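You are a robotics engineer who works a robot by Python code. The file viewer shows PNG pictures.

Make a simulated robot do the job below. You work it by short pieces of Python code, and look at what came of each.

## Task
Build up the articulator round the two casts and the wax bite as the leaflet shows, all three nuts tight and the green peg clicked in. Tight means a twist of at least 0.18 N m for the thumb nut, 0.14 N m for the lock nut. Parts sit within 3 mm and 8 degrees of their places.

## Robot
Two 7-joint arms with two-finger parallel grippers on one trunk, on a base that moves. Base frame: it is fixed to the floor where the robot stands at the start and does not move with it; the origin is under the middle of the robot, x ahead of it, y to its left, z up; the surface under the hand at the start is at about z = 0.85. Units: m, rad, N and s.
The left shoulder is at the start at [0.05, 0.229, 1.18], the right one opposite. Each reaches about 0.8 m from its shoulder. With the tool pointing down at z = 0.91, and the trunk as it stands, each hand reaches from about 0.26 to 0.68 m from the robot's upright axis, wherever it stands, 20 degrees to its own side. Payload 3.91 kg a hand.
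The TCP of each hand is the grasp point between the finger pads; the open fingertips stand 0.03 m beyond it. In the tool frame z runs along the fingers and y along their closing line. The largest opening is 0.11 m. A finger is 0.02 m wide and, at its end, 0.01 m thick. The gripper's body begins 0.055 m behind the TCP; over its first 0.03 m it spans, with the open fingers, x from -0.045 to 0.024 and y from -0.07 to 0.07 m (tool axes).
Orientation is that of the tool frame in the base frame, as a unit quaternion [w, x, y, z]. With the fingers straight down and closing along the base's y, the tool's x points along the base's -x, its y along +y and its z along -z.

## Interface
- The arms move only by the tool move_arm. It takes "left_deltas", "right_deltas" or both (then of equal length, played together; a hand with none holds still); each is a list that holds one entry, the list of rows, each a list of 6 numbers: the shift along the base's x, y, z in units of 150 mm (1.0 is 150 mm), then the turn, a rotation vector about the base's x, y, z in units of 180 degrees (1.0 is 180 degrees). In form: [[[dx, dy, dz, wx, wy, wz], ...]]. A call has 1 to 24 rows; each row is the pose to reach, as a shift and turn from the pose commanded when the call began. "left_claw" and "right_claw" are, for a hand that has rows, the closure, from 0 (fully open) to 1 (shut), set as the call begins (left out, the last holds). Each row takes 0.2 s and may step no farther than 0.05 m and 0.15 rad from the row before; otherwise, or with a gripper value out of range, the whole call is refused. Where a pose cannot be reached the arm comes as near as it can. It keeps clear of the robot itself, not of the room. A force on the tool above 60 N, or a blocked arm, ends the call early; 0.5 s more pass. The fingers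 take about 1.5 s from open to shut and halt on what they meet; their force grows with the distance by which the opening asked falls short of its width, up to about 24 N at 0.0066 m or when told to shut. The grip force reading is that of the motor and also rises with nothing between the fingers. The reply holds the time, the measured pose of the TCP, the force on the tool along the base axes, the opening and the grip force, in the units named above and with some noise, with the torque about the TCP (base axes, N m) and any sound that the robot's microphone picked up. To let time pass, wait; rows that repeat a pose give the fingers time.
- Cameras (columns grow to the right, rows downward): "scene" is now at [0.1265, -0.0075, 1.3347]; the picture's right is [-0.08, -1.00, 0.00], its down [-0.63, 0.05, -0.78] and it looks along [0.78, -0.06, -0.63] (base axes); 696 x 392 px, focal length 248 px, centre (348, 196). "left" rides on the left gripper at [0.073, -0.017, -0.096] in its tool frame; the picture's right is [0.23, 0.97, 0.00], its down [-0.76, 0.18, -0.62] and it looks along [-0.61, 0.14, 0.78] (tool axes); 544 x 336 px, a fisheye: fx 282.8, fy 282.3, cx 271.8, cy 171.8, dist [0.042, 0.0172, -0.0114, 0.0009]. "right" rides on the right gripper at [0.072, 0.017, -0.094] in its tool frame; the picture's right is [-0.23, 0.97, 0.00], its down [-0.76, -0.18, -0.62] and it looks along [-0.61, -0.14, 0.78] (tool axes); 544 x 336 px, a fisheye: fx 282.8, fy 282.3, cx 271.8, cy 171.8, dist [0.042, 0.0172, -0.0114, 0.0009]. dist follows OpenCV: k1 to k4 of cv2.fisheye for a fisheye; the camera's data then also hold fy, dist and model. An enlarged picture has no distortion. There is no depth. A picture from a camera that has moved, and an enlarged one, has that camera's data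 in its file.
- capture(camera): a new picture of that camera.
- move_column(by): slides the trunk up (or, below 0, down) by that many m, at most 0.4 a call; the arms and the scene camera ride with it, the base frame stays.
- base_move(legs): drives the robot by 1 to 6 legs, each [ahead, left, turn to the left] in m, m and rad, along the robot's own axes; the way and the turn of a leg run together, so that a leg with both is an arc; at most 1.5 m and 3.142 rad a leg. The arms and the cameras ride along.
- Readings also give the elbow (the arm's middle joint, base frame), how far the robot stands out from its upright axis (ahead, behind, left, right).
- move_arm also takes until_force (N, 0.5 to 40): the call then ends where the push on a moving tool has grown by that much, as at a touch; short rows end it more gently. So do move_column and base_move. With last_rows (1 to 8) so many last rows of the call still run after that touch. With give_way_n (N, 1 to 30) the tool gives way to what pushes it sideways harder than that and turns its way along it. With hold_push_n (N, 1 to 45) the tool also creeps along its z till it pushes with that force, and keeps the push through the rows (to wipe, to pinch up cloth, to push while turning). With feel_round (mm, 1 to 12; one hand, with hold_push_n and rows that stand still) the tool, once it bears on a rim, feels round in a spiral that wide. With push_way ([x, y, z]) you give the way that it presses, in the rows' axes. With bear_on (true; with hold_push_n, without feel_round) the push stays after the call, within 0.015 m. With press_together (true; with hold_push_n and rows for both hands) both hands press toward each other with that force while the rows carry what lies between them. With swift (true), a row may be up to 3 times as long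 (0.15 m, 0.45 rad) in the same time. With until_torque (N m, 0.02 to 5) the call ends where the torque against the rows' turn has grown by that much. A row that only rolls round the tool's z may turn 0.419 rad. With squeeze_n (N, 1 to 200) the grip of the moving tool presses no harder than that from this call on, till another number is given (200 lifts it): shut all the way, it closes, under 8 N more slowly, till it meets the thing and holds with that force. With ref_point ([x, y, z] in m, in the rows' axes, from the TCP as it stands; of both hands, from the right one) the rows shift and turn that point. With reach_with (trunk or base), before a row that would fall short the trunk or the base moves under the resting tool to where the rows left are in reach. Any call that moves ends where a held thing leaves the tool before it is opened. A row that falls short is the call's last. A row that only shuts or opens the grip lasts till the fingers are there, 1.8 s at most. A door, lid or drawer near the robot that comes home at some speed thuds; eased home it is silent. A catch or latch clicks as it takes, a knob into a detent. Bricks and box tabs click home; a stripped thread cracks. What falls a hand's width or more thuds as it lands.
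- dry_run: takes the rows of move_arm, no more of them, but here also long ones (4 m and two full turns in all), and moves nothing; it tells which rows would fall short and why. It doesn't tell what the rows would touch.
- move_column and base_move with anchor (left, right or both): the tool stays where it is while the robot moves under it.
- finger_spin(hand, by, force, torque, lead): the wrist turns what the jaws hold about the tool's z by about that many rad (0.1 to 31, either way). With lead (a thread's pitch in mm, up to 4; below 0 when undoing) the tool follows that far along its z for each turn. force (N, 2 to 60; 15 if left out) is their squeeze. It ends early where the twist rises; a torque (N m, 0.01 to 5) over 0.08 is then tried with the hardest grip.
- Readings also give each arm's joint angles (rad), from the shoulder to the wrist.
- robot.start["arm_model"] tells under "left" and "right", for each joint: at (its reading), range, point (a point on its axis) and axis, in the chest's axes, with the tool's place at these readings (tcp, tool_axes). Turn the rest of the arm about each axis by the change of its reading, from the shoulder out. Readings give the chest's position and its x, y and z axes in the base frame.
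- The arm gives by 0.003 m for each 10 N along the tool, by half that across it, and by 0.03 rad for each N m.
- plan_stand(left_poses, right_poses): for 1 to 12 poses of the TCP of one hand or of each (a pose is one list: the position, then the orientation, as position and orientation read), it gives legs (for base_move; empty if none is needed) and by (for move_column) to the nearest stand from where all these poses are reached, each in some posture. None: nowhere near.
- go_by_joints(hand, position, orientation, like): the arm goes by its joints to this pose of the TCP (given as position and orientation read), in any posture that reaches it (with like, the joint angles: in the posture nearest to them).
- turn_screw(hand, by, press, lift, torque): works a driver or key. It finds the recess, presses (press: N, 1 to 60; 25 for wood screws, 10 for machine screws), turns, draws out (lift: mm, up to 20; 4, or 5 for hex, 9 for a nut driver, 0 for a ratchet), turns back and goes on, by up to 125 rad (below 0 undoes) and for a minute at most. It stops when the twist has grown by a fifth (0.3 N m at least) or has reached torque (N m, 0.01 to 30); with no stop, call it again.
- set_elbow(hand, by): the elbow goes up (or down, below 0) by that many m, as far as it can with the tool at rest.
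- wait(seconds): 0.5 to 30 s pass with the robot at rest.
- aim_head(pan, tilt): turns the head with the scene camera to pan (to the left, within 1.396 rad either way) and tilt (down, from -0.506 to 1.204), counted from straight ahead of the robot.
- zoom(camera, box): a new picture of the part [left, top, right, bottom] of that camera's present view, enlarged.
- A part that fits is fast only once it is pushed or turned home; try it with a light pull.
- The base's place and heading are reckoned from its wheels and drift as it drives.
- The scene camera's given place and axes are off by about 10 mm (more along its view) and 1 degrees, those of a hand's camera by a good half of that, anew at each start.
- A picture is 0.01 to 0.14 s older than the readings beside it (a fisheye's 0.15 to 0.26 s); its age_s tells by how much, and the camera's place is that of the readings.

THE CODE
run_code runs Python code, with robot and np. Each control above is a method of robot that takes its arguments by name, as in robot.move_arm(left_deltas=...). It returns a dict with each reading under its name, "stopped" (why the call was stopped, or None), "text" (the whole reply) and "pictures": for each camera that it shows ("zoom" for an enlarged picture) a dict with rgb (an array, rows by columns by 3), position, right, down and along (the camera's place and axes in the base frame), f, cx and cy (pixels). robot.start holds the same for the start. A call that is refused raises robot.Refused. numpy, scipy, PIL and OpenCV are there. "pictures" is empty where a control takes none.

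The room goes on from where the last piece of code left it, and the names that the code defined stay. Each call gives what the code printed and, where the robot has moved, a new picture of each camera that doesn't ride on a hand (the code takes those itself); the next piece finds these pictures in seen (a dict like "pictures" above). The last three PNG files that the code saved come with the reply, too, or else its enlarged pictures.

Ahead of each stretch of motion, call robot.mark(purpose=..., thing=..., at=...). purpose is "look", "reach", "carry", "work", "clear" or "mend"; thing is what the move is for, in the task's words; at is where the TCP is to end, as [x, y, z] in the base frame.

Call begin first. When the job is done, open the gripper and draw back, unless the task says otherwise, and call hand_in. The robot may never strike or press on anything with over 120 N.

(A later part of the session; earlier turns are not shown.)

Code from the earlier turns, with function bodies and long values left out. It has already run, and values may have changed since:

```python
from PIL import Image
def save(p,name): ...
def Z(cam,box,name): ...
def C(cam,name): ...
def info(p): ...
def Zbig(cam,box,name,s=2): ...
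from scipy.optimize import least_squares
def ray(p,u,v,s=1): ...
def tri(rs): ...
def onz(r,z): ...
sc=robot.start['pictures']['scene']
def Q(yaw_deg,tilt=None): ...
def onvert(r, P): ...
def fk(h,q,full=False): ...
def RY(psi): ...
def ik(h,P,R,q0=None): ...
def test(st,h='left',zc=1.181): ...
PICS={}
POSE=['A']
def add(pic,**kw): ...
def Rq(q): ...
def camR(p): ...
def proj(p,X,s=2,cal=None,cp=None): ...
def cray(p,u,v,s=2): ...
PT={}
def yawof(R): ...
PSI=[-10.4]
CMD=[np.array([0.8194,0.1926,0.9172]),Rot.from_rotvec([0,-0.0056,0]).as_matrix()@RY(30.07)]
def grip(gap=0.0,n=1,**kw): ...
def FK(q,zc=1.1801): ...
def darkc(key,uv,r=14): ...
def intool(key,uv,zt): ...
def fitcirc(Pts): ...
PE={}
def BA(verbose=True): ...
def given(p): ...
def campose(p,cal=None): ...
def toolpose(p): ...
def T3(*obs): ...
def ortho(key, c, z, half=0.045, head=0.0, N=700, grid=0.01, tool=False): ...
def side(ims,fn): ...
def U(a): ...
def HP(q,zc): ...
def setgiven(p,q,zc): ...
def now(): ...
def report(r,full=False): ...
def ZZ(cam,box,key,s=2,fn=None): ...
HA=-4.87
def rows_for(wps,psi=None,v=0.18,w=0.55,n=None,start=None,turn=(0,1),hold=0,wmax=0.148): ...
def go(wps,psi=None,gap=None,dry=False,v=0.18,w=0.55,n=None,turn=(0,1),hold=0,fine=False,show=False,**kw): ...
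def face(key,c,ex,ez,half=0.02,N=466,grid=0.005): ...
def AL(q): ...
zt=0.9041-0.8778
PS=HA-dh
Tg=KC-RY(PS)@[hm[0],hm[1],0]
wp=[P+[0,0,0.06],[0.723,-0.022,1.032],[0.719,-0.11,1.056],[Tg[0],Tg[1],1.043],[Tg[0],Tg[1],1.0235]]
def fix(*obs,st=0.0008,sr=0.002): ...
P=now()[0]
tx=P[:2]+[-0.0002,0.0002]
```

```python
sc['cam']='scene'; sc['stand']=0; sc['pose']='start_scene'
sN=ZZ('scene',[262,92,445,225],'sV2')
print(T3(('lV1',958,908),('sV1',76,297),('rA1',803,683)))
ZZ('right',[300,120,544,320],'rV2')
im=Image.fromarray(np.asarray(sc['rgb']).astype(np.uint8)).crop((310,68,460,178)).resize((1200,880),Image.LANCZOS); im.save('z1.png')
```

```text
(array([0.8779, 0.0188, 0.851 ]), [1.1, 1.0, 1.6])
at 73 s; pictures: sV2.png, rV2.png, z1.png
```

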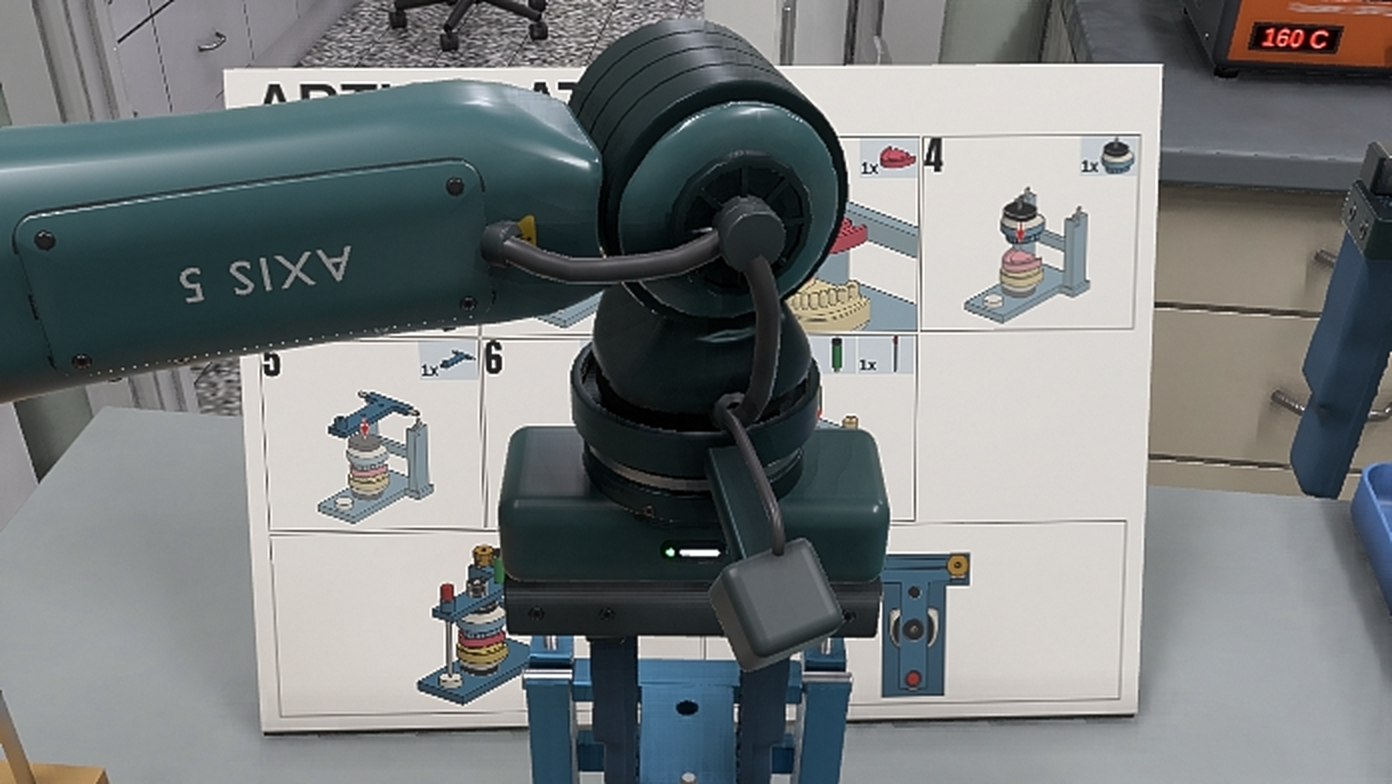

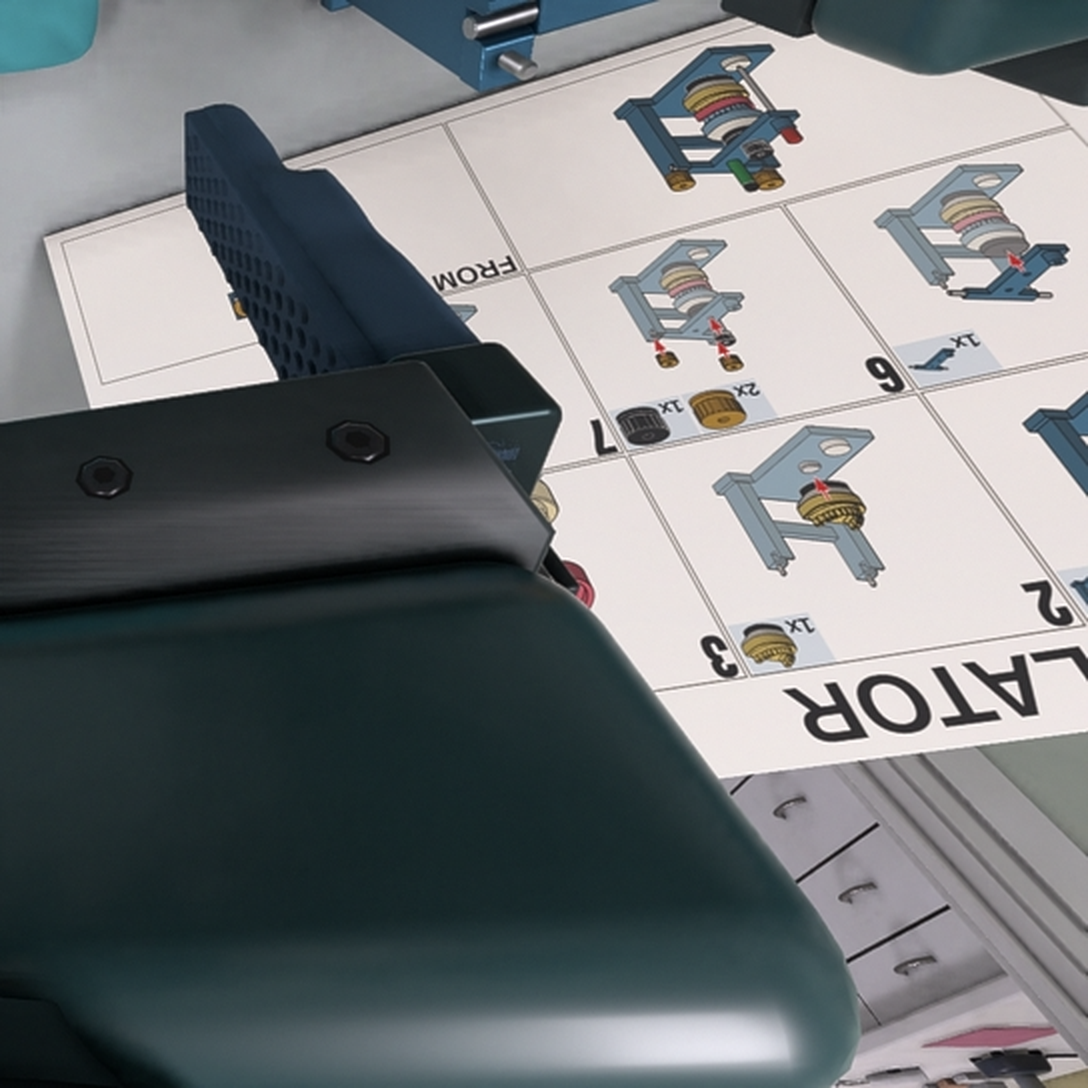

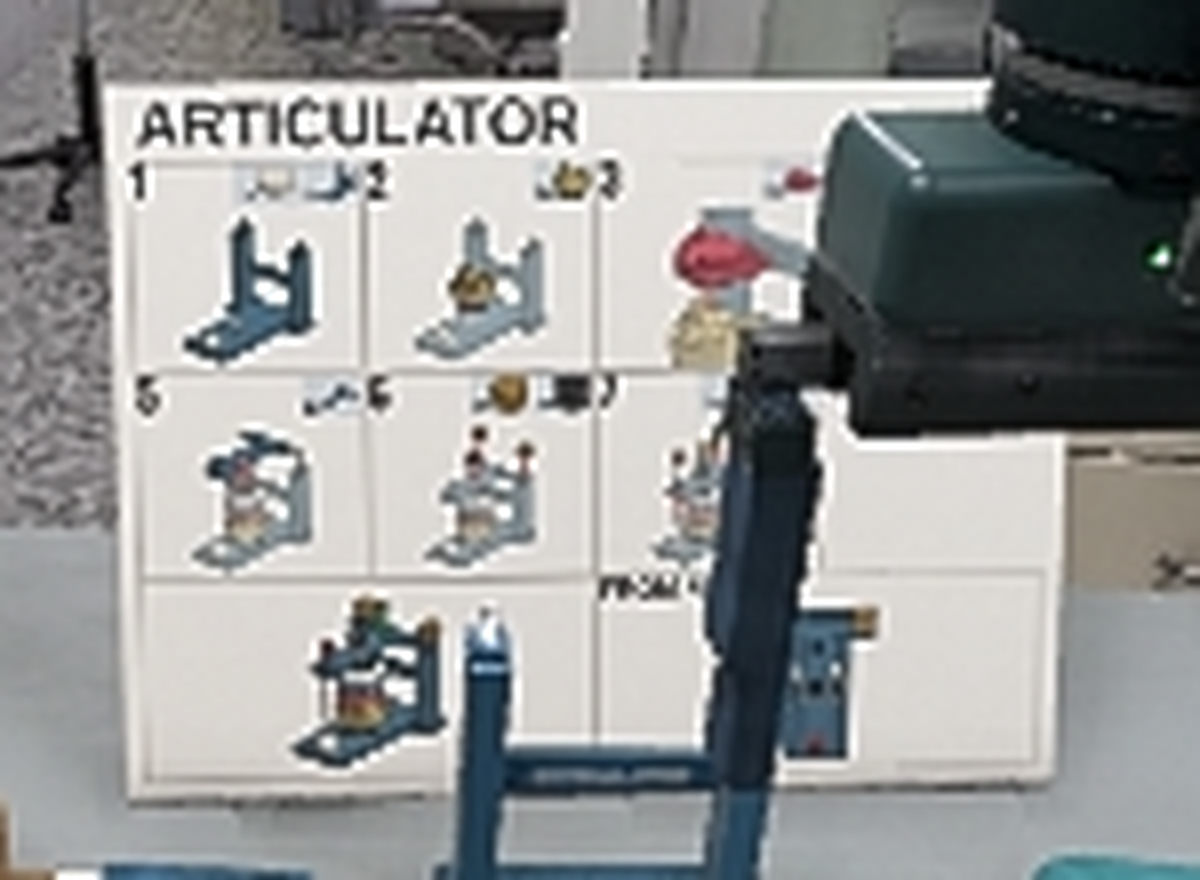

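```python
print(tri([cray(sc,322.5,78.1,1),cray('sV2',223,70)]))
print(T3(('sV2',1137,714),('rV2',44,237)))
print(tri([cray(sc,384.2,113.7,1),cray('rV2',626,456)]),tri([cray(sc,384.2,87.3,1),cray('rV2',749,677)]))
for n in('black','brass1','brass2'): print(n,PT[n])
def nutrad(k,pts,z): return fitcirc([onz(cray(k,*uv),z) for uv in pts])
print(nutrad('lP1',[(888,610),(960,679),(1084,580),(1008,506),(920,540),(1040,655)],0.8729))
print(nutrad('lG1',[(640,1005),(712,1060),(787,1005),(712,953)],0.8729))
print(finger_doc:=robot.finger_spin.__doc__)
```

```text
(array([1.0303, 0.0149, 1.1134]), [np.float64(1.3), np.float64(1.3)])
(array([ 0.8624, -0.4015,  0.853 ]), [0.3, 0.3])
(array([ 0.962 , -0.1938,  1.0124]), [np.float64(0.2), np.float64(0.2)]) (array([ 1.0055, -0.1948,  1.0881]), [np.float64(0.3), np.float64(0.3)])
black [0.6609 0.2113 0.8729]
brass1 [0.6115 0.2129 0.8732]
brass2 [0.6117 0.0737 0.8728]
(array([0.6108, 0.073 ]), np.float64(0.013270166760092782), array([-0.21, -0.12, -0.21, -0.09,  0.3 ,  0.31]))
(array([0.6608, 0.2111]), np.float64(0.013045219294834895), array([ 0.08, -0.07,  0.07, -0.08]))
None
at 73 s; pictures: none, as the robot has not moved
```

```python
robot.mark(purpose='clear',thing='upper arm of the articulator',at=[0.719,-0.169,1.03])
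r=robot.move_arm(left_deltas=[[[0,0,-0.0008/0.15,0,0,0]]*2],left_claw=1-0.046/0.11); report(r); CMD[0]=CMD[0]+[0,0,-0.0008]
N1=np.array([0.6113,0.0735,0.8728])
robot.mark(purpose='reach',thing='brass nut',at=[N1[0],N1[1],0.8945])
P=CMD[0]
wp=[P+[0,0,0.03],[0.70,-0.12,1.04],[0.635,0.03,1.0],[N1[0],N1[1],0.94],[N1[0],N1[1],0.8945]]
r=go(wp,85,turn=(0.15,0.85),w=0.65)
POSE[0]='W'
ZZ('left',[190,50,350,200],'lW1')
ZZ('scene',[310,185,400,300],'sW1')
ZZ('right',[395,0,544,130],'rW1')
```

```text
t 73.4 stop: None | P [ 0.7184 -0.1683  0.9969] read-P [0.4 0.1 1.3] psi -4.43 tilt [-0.23 -0.06] | F [0.3, 0.2, 0.1] None M [-0.01, -0.04, -0.01] gap 0.0457 grip 0.0 q [1.567, 0.358, -1.548, 1.532, -1.571, 1.592, -1.862] chest z 1.1811
t 77.5 stop: None | P [0.6104 0.0736 0.8953] read-P [-0.2 -1.7 -0. ] psi 85.12 tilt [ 0.06 -0.15] | F [-0.3, -0.1, 0.3] None M [0.02, -0.02, -0.01] gap 0.0457 grip 0.1 q [1.311, 1.223, -1.662, 2.246, -1.854, 1.365, -0.417] chest z 1.1849
at 78 s; pictures: scene, lW1.png, sW1.png, rW1.png
```

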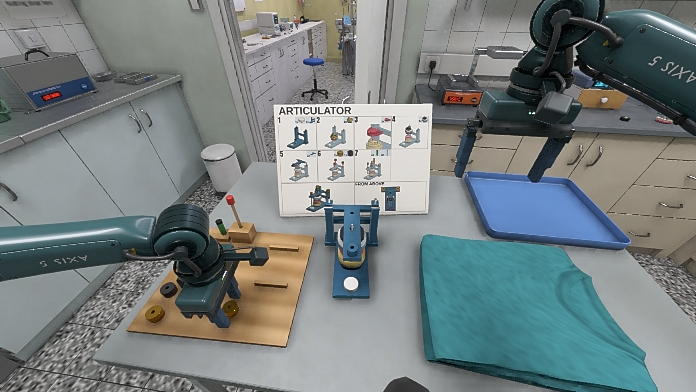

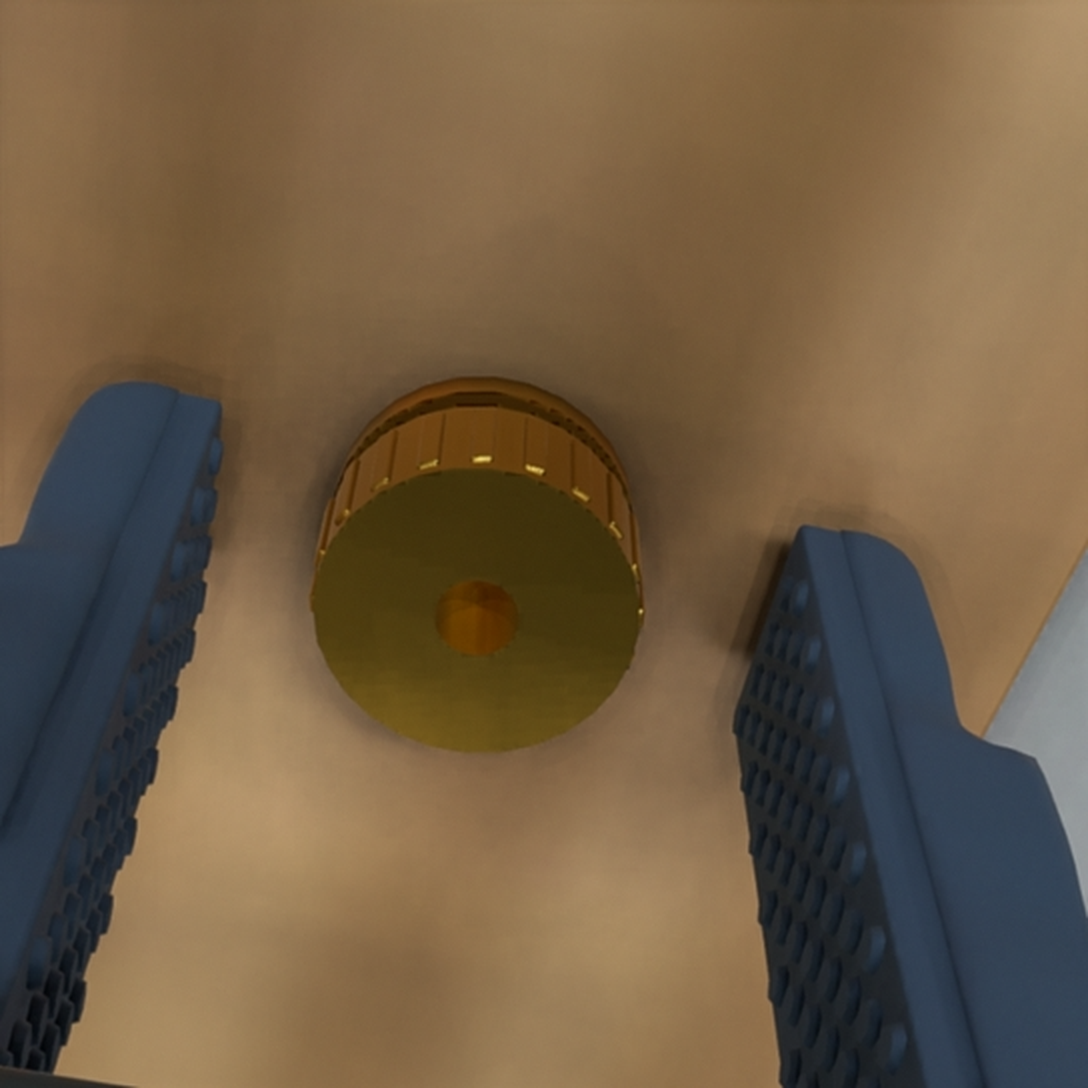

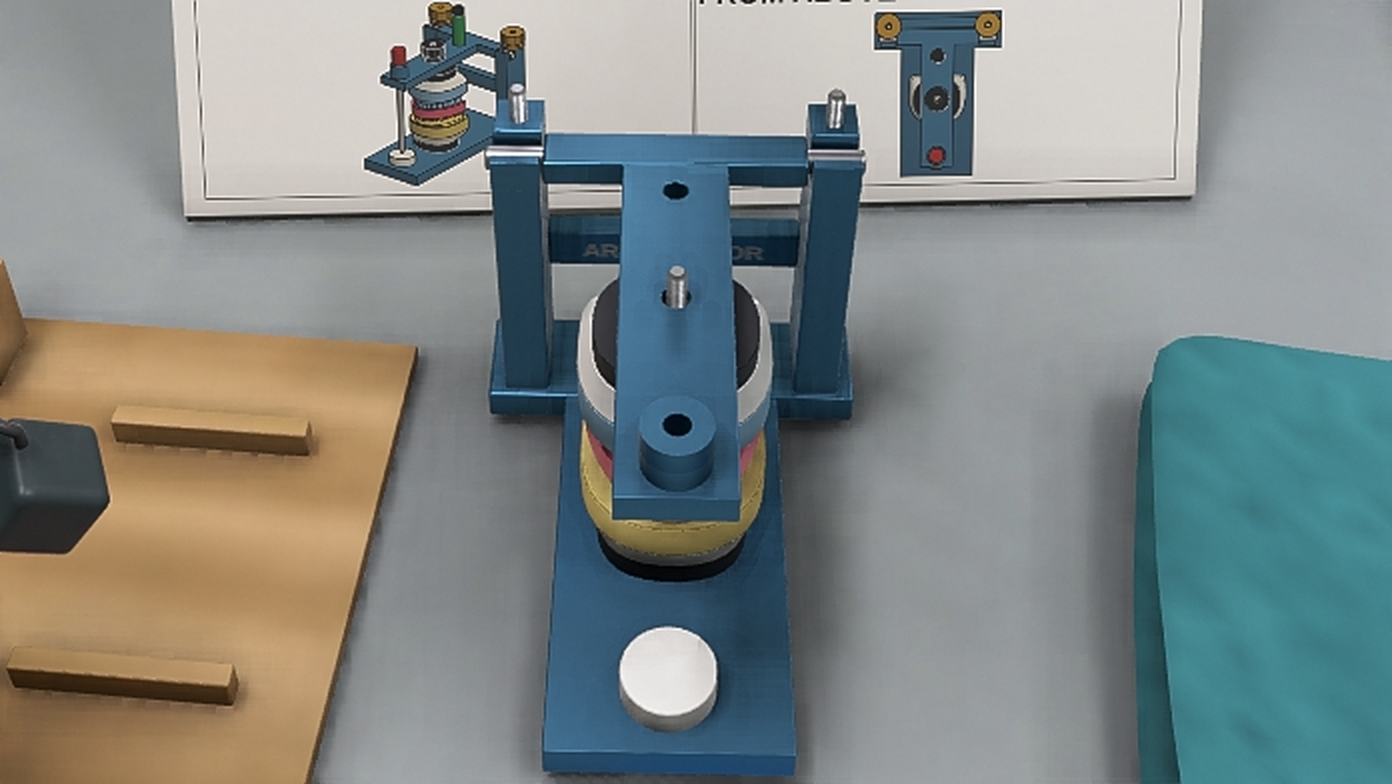

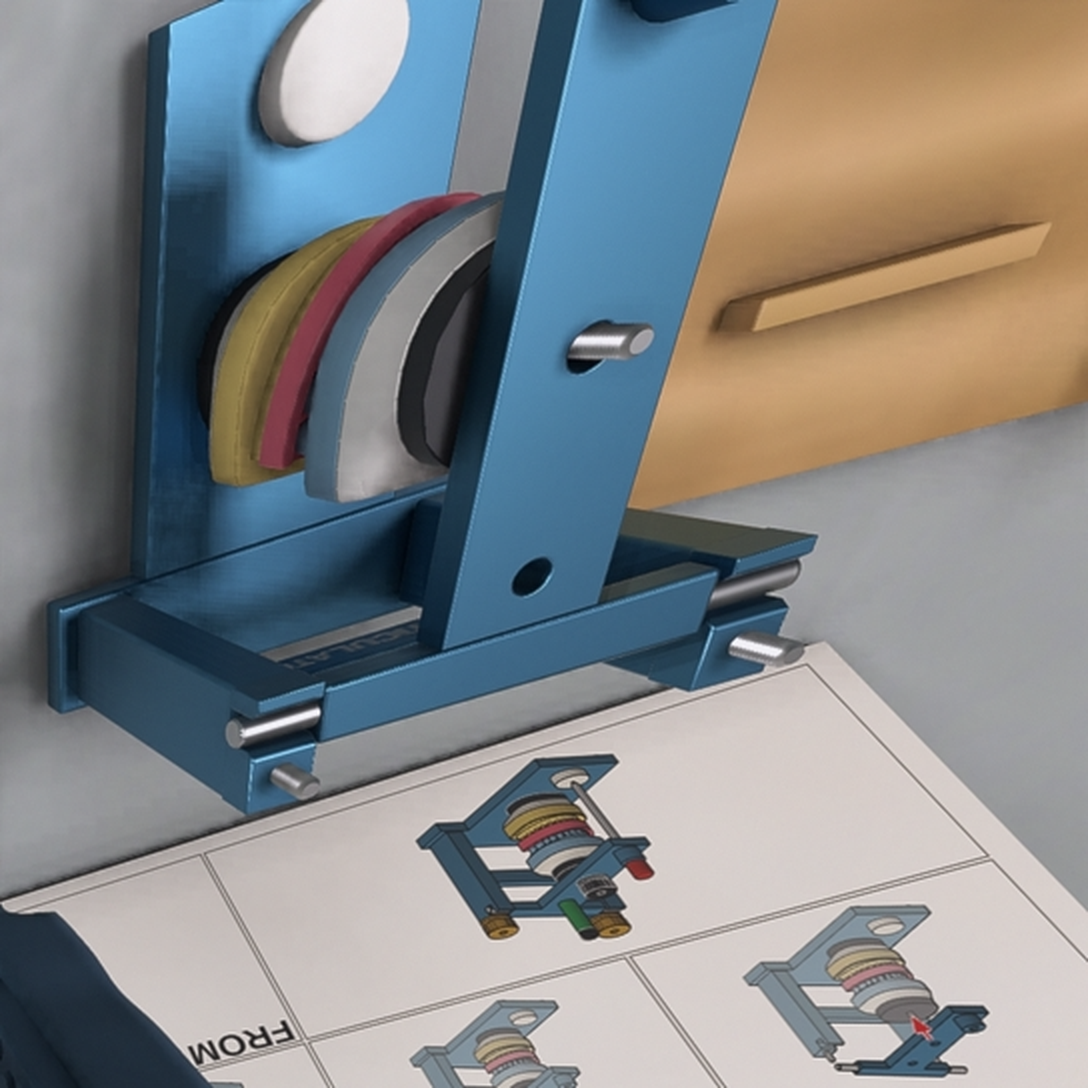

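```python
print(intool('lW1',(477,617),0.0225), fitcirc([intool('lW1',uv,0.0225) for uv in[(314,610),(477,752),(640,612),(480,468),(365,715),(595,712)]]))
fix(('rW1','bFR',(168,23)),('rW1','cFR',(62,604)),('rW1','pRo',(260,702)),('rW1','pRi',(323,683)),('rW1','pLo',(816,536)),('rW1','stL',(793,652)),('rW1','stR',(310,786)))
fix(('sW1','bFL',(542,750)),('sW1','bFR',(795,754)),('sW1','cFL',(490,393)),('sW1','cFR',(853,400)),('sW1','stL',(516,89)),('sW1','stR',(837,95)),st=0.0003,sr=0.0006)
SM=T3(('sW1',677,271),('rW1',641,342)); print(AL(SM[0]),SM)
HRr=T3(('sW1',675,190),('rW1',531,577)); print(AL(HRr[0]),HRr)
print(AL(onz(cray('sW1',677,425),HRr[0][2]+0.0151)))
```

```text
[-0.0002 -0.0011  0.0225] (array([-0.0004, -0.0011]), np.float64(0.013019749273811169), array([-0.12, -0.13,  0.01,  0.03,  0.19,  0.01]))
W_right [ 0.1 -0.3  0.  -1.3 -1.   1. ] before [-0.1  4.6 -3.3  7.8 -4.1  1.2 -3.   3.  -5.1  3.1 -4.3  4.4 -2.3  3.8] after [ 2.3 -0.5 -1.4  4.9 -1.4 -2.  -0.1 -0.4 -0.5 -1.5  0.1  0.3  0.5  0.7]
W_scene [-0.  -0.1  0.   0.   0.1 -0.1] before [ 0.8  0.3  1.   0.6  0.2  0.3 -0.7 -1.   0.9  0.  -0.1 -1.2] after [ 0.4  0.4  0.6  0.7 -0.1  0.4 -1.  -0.9  0.6  0.1 -0.4 -1.1]
[ -0.9  -0.1 985. ] (array([ 0.7044, -0.168 ,  0.985 ]), [0.1, 0.1])
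[ 46.4   0.3 972.8] (array([ 0.7517, -0.1716,  0.9728]), [0.0, 0.0])
[-59.9  -0.1 987.9]
at 78 s; pictures: none, as the robot has not moved
```

```python
r=grip(0.0,squeeze_n=18)
S=PT['stL']
robot.mark(purpose='carry',thing='brass nut',at=[S[0],S[1],1.025])
P=CMD[0]; dcm=CMD[0]-now()[0]; print(dcm)
wp=[P+[0,0,0.035],[0.66,0.03,1.01],[0.765,-0.10,1.058],[S[0],S[1],1.048],[S[0],S[1],1.032]]
go(wp,175,dry=True,turn=(0.1,0.85),w=0.65)
r=go(wp,175,turn=(0.1,0.85),w=0.65)
POSE[0]='X'
ZZ('left',[150,20,390,215],'lX1')
ZZ('scene',[305,172,385,232],'sX1')
ZZ('right',[440,20,544,124],'rX1')
```

```text
t 78.7 stop: None | P [0.6103 0.0739 0.8952] read-P [ 0.1 -2.   0.2] psi 85.12 tilt [ 0.02 -0.04] | F [0.3, -0.2, 0.2] [-0.02, -0.2, 0.05] M [-0.03, -0.02, 0.01] gap 0.0256 grip 15.8 q [1.311, 1.223, -1.662, 2.246, -1.854, 1.367, -0.417] chest z 1.1848
[ 0.001  -0.0004 -0.0007]
18 every row is in reach
t 82.6 stop: None | P [ 0.7867 -0.1227  1.0313] read-P [ 0.3 -1.   0.5] psi 174.99 tilt [ 0.02 -0.12] | F [0.1, -0.5, -0.9] None M [0.01, -0.03, -0.02] gap 0.0256 grip 15.7 q [1.628, 0.405, -1.525, 1.321, -1.536, 1.648, 1.014] chest z 1.1791
at 83 s; pictures: scene, lX1.png, sX1.png, rX1.png
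```

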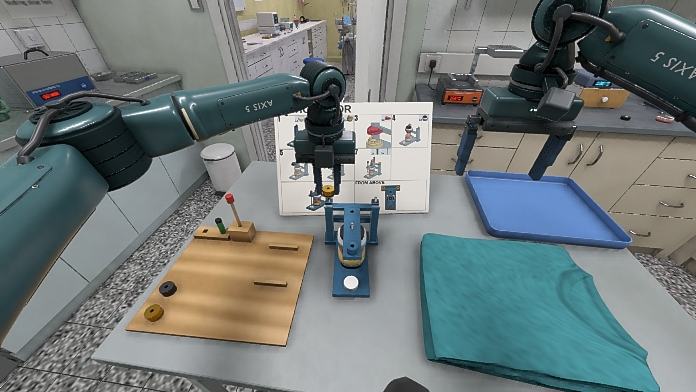

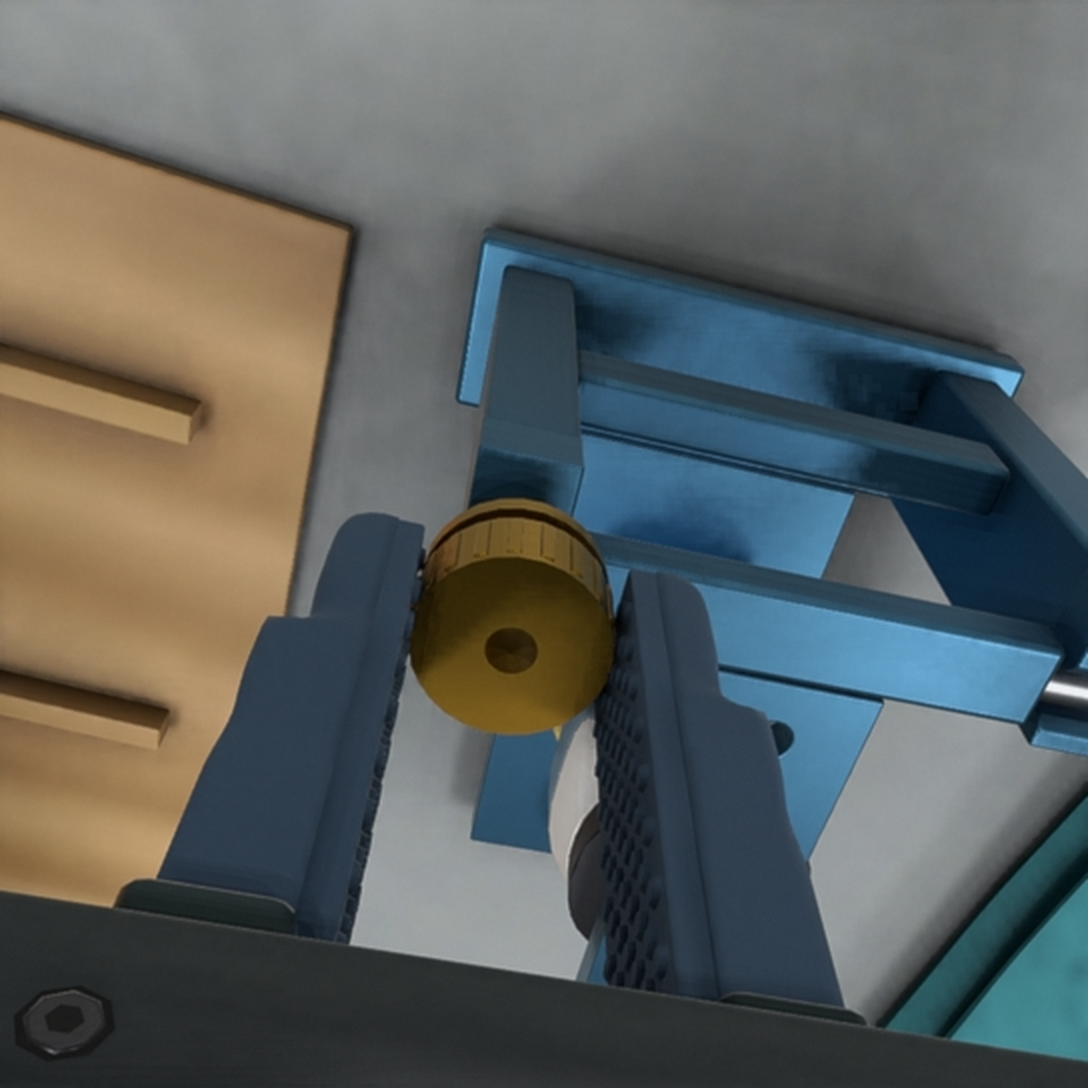

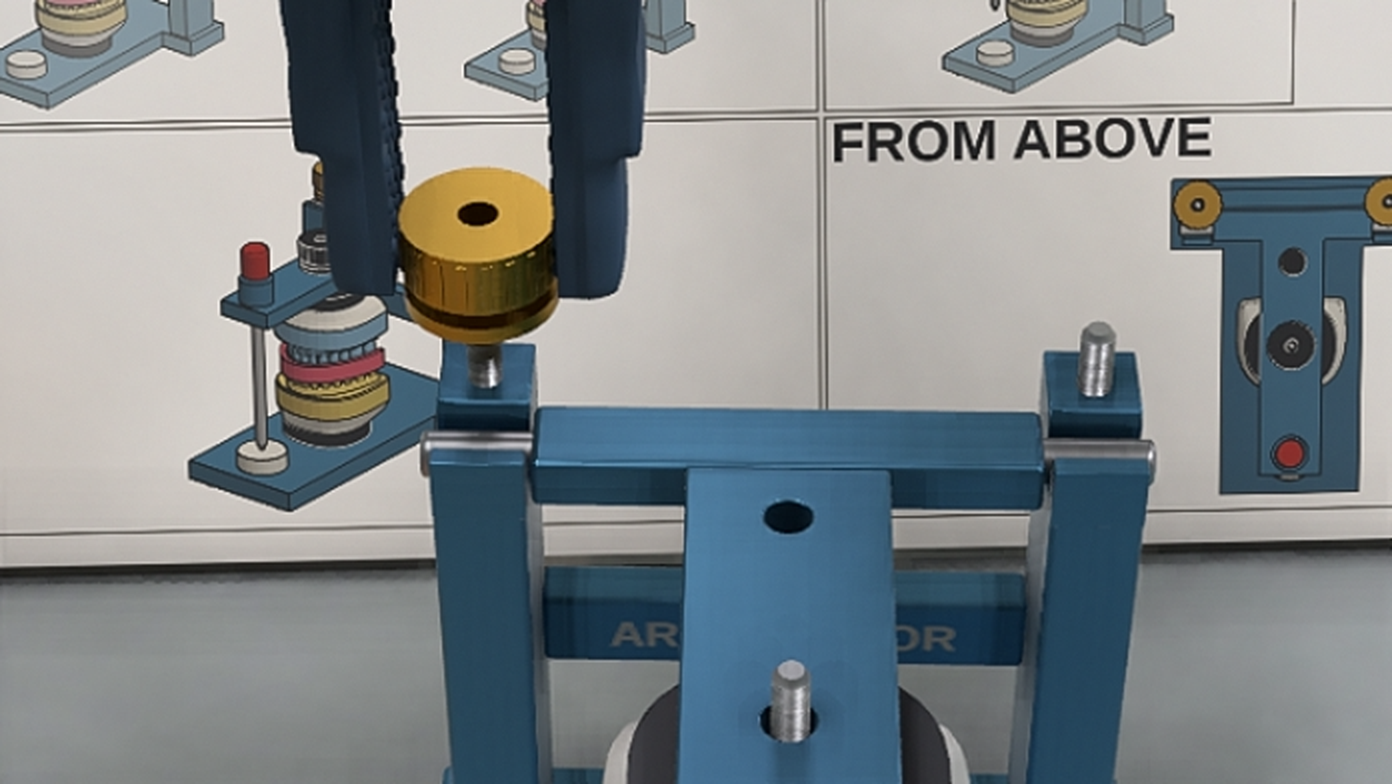

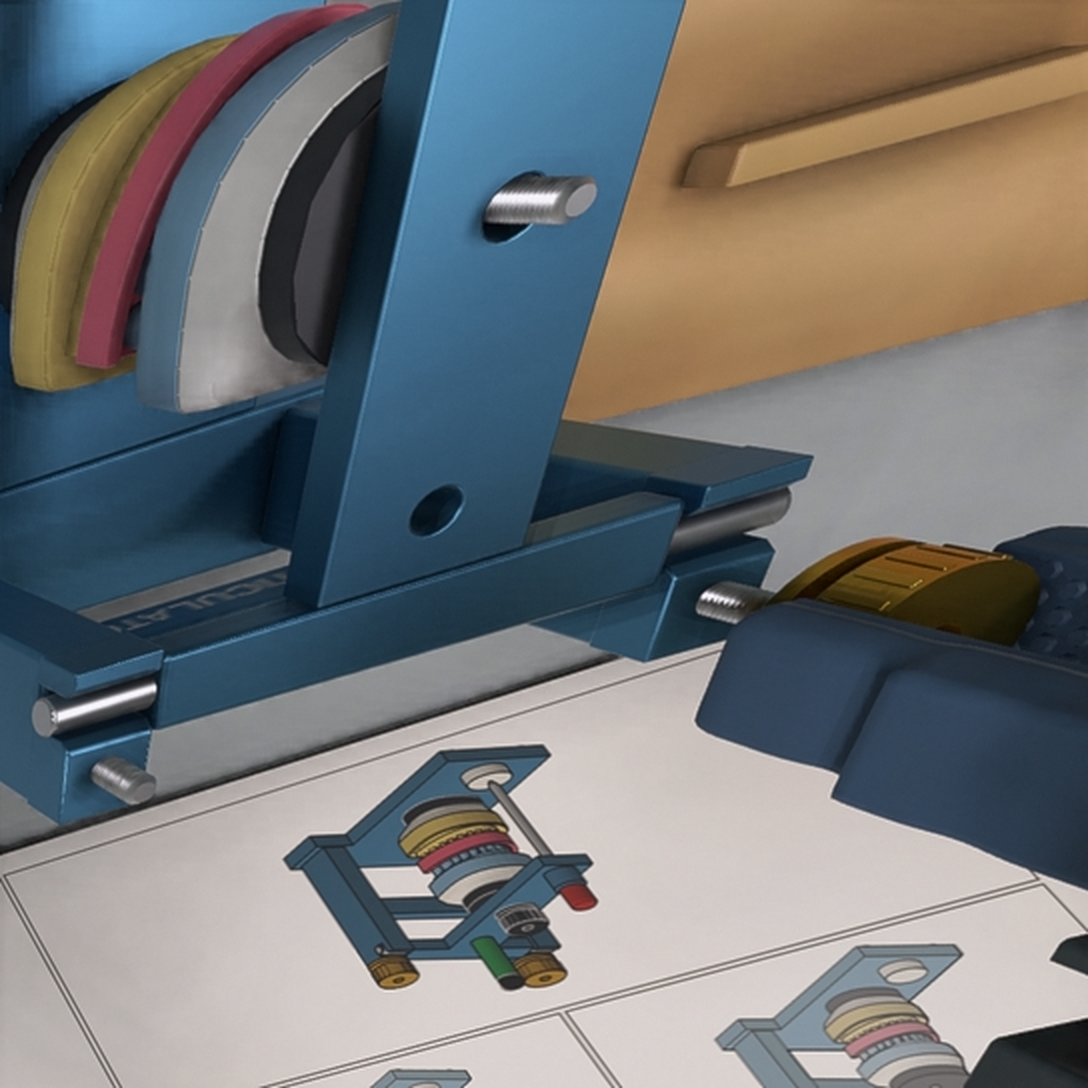

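```python
fix(('lX1','cFL',(459,401)),('lX1','bdFR',(349,232)),('lX1','bFL',(471,838)),st=0.0005,sr=0.0015)
fix(('sX1','stR',(1098,330)),('sX1','pLo',(429,462)),('sX1','pRo',(1152,474)),st=0.0003,sr=0.0006)
X,e=T3(('lX1',511,650),('sX1',477,213)); print(AL(X),e,AL(PT['stL']),intool('lX1',(511,650),0.0224),now()[0][2]-0.0224)
print('post back corners',AL(onz(cray('lX1',477,450),0.9741)),AL(onz(cray('lX1',582,467),0.9741)), 'scene',AL(onz(cray('sX1',534,345),0.9741)),AL(onz(cray('sX1',484,378),0.9741)))
```

```text
X_left [ 0.1  0.   0.1 -0.3  0.1 -0.3] before [-1.  -1.2  0.1  0.4  0.7  1.8] after [-0.9 -1.4  0.3  0.3  0.7  1.4]
X_scene [ 0.1  0.1 -0.1 -0.1 -0.2 -0. ] before [-0.2  0.4  0.1  1.1 -4.5 -0.2] after [ 1.3 -0.   1.4  0.7 -3.1 -0.6]
[  77.1   52.  1010.7] [0.0, 0.0] [ 77.7  52.1 987.4] [-0.0011  0.0001  0.0224] 1.008892613141554
post back corners [ 87.3  60.3 974.1] [ 88.2  44.8 974.1] scene [ 87.6  44.5 974.1] [ 78.5  52.5 974.1]
at 83 s; pictures: none, as the robot has not moved
```

```python
P=now()[0]; tx=P[:2]+0.0006*U(HA)[:2]
r=go([[tx[0],tx[1],1.028],[tx[0],tx[1],1.016]],175,fine=True,n=8,until_force=3.5)
POSE[0]='Y'
ZZ('scene',[305,172,385,232],'sY1')
ZZ('left',[150,20,390,215],'lY1')
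```

```text
t 85.0 stop: stopped in row 8 (left hand): the force on the tool changed by as much as was asked; the commanded pose now lies on the row's line, as far along as the tool got | P [ 0.7875 -0.1224  1.0162] read-P [ 0.4 -0.1  2.3] psi 174.96 tilt [-0.   -0.12] | F [1.4, 0.6, 0.1] None M [0.03, -0.03, 0.01] gap 0.0256 grip 16.3 q [1.604, 0.407, -1.536, 1.323, -1.552, 1.623, 1.012] chest z 1.1791
at 85 s; pictures: scene, sY1.png, lY1.png
```

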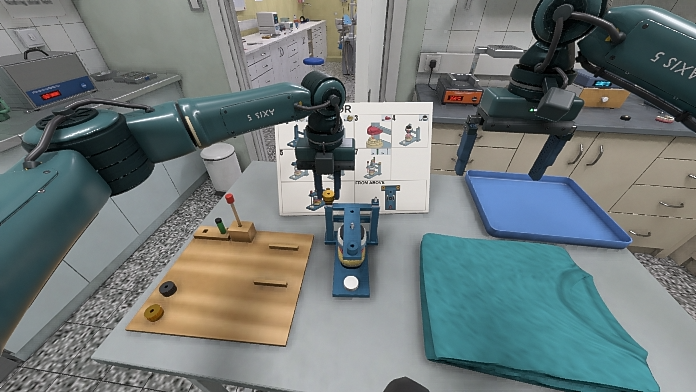

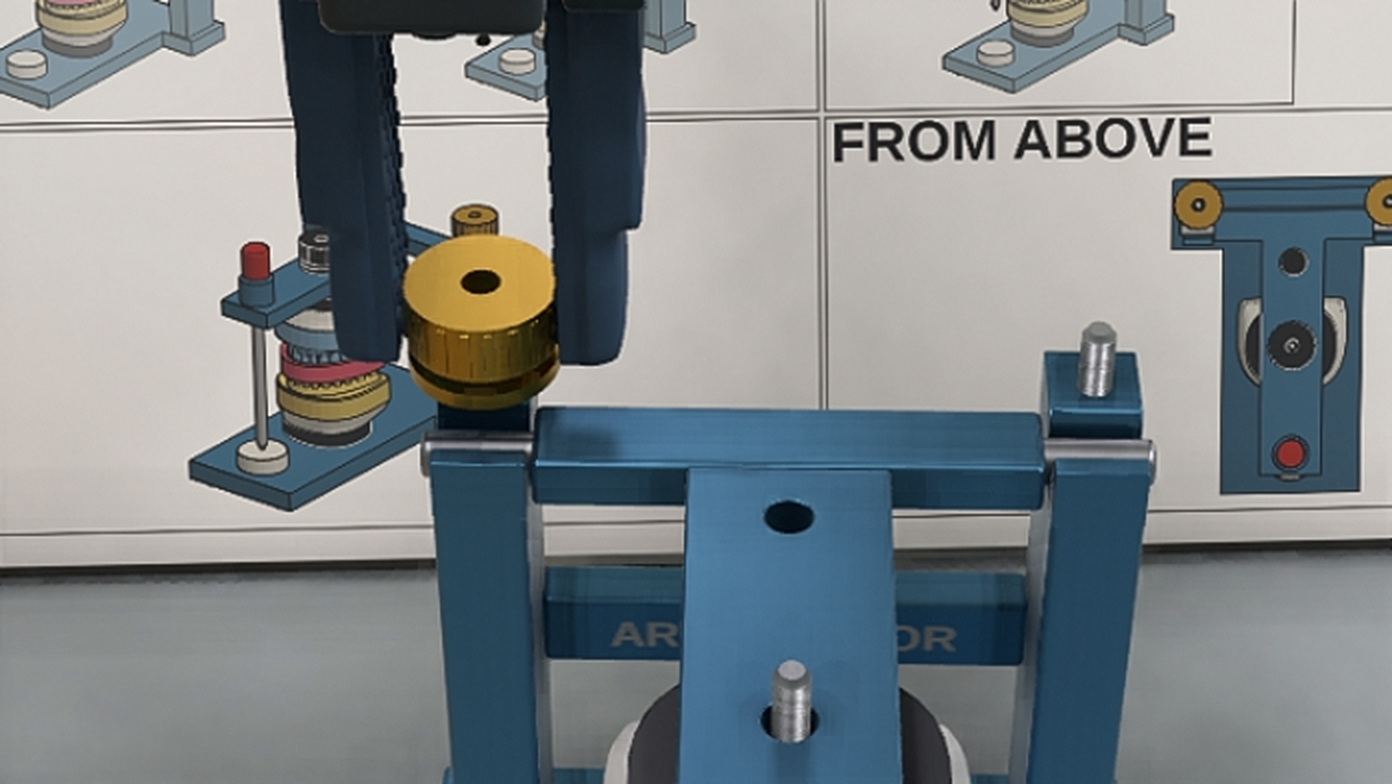

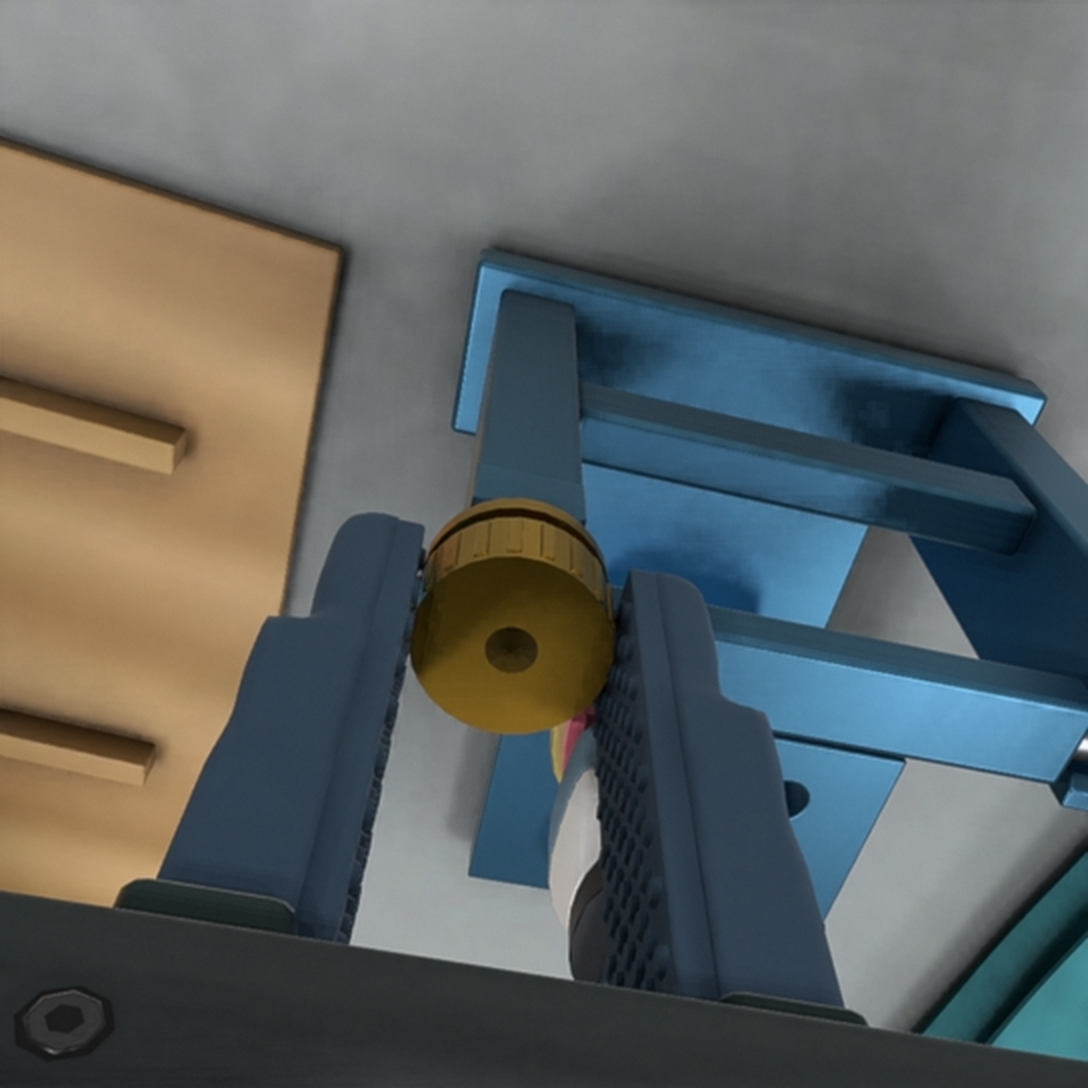

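```python
robot.mark(purpose='work',thing='brass nut on the left post',at=[0.7873,-0.1225,1.013])
def turn(deg,n,**kw):
    t=np.arange(1,n+1)/n; a=0.15; vm=1/(1-a); u=np.where(t<a,0.5*vm*t*t/a,np.where(t>1-a,1-0.5*vm*(1-t)**2/a,vm*(t-a/2)))
    rows=[[0,0,0,0,0,float(x*deg/180)] for x in u]
    r=robot.move_arm(left_deltas=[rows],**kw); PSI[0]+=deg*(0.5 if r['stopped'] else 1); P,R=report(r); CMD[0]=P; CMD[1]=RY(PSI[0]); return r
r=turn(-178,11,hold_push_n=4,until_torque=0.12)
POSE[0]='Z'
ZZ('scene',[305,172,385,232],'sZ1')
ZZ('left',[150,20,390,215],'lZ1')
```

```text
t 87.6 stop: None | P [ 0.7879 -0.1222  1.0159] read-P [-0.1 -0.4  2.1] psi -2.90 tilt [0.06 0.01] | F [-0.5, -0.3, 2.4] None M [0.01, 0.02, 0.03] gap 0.0256 grip 16.1 q [1.588, 0.405, -1.511, 1.321, -1.573, 1.639, -2.093] chest z 1.1791
at 88 s; pictures: scene, sZ1.png, lZ1.png
```

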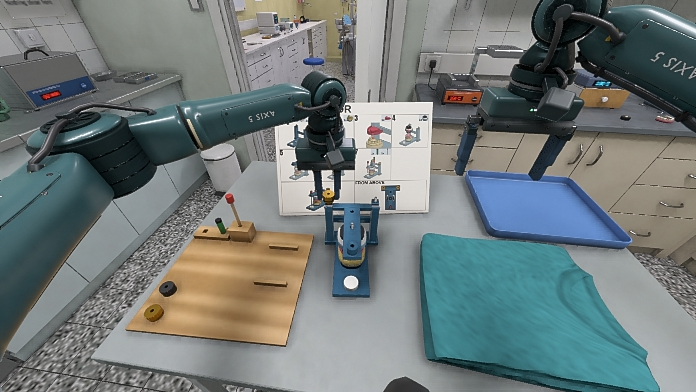

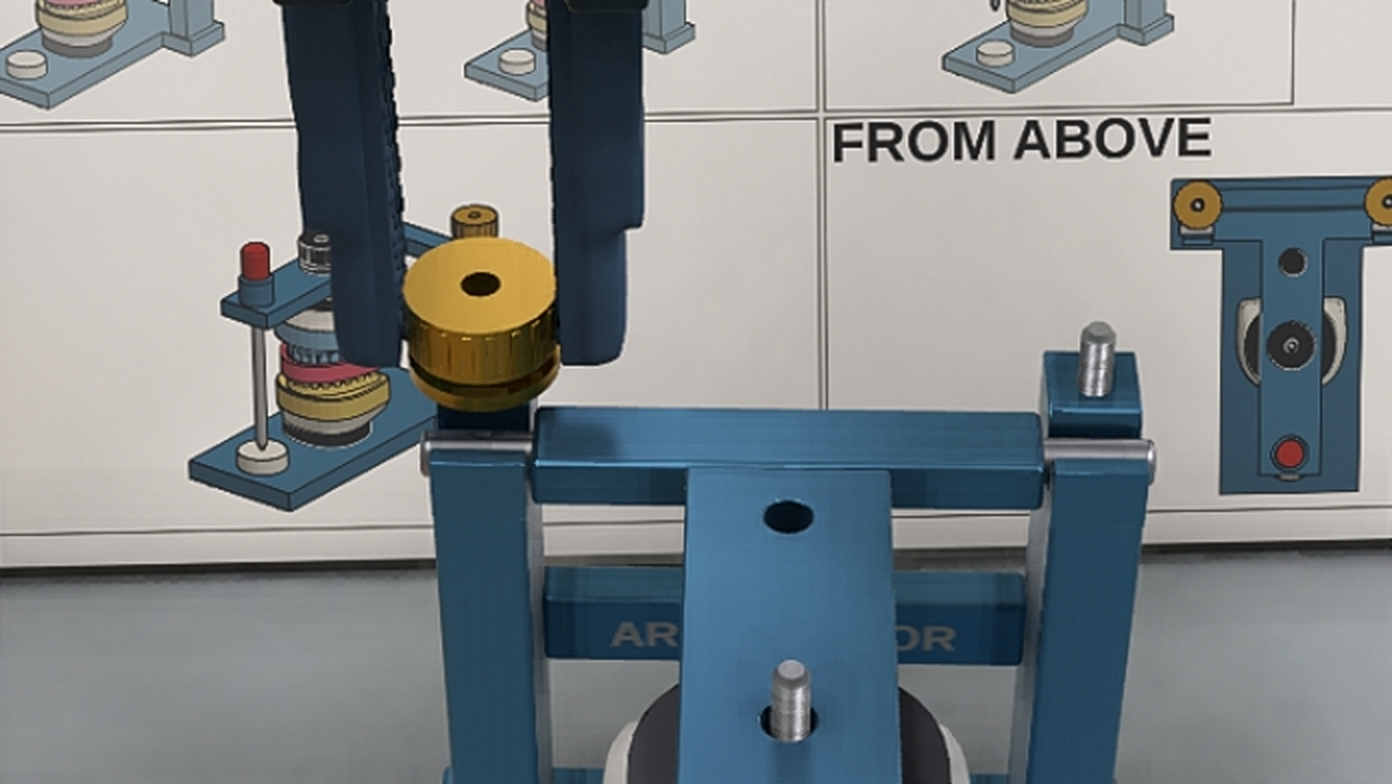

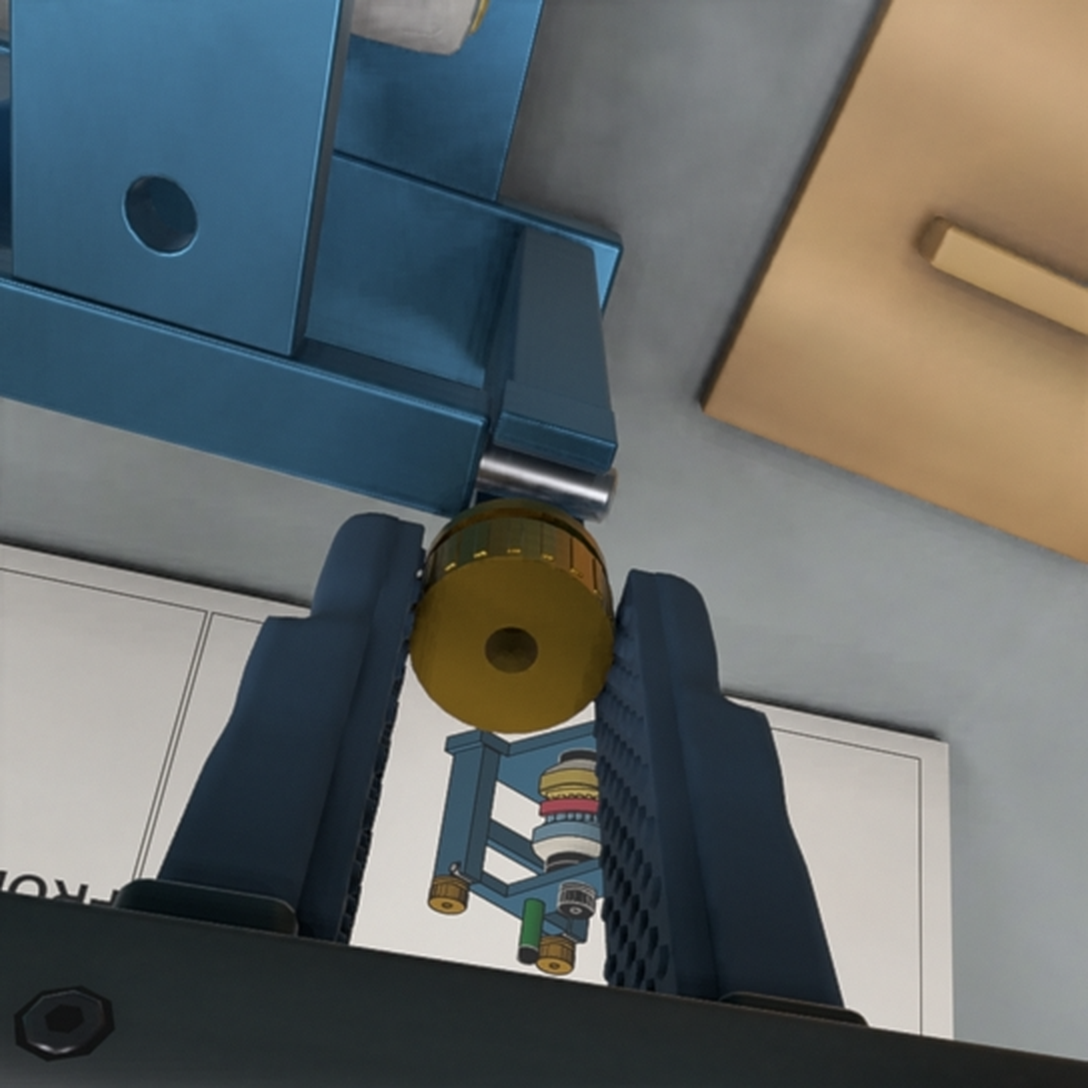

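```python
r=robot.finger_spin(hand='left',by=28,force=15,torque=0.24,lead=1.0); print(r['text'].split('head pan')[-1]); P,R=report(r); CMD[0]=P; CMD[1]=RY(PSI[0]); print([k for k in r if not k.startswith(('left_','right_'))])
POSE[0]='AA'
ZZ('scene',[305,172,385,232],'sAA1')
ZZ('left',[150,20,390,215],'lAA1')
ZZ('right',[440,20,544,124],'rAA1')
```

```text
, tilt: [0.12, 0.681]
fingers rolled: 19.373
strokes: 7
t 152.1 stop: None | P [ 0.7871 -0.1225  1.0127] read-P [ 1.1 -0.4  0.2] psi -33.44 tilt [-0.59  0.61] | F [0.5, 0.5, 0.6] [0.16, 0.16, 0.04] M [-0.04, 0.02, -0.02] gap 0.0393 grip 0.0 q [1.545, 0.393, -1.452, 1.309, -1.618, 1.684, -2.63] chest z 1.1791
   >> ['fingers rolled: 19.373', 'strokes: 7']
['stopped', 'text', 'time', 'trunk travel left (down, up)', 'robot x, y, heading', 'stands out', 'chest position', 'chest axes', 'head pan, tilt', 'fingers rolled', 'strokes', 'pictures']
at 152 s; pictures: scene, sAA1.png, lAA1.png, rAA1.png
```

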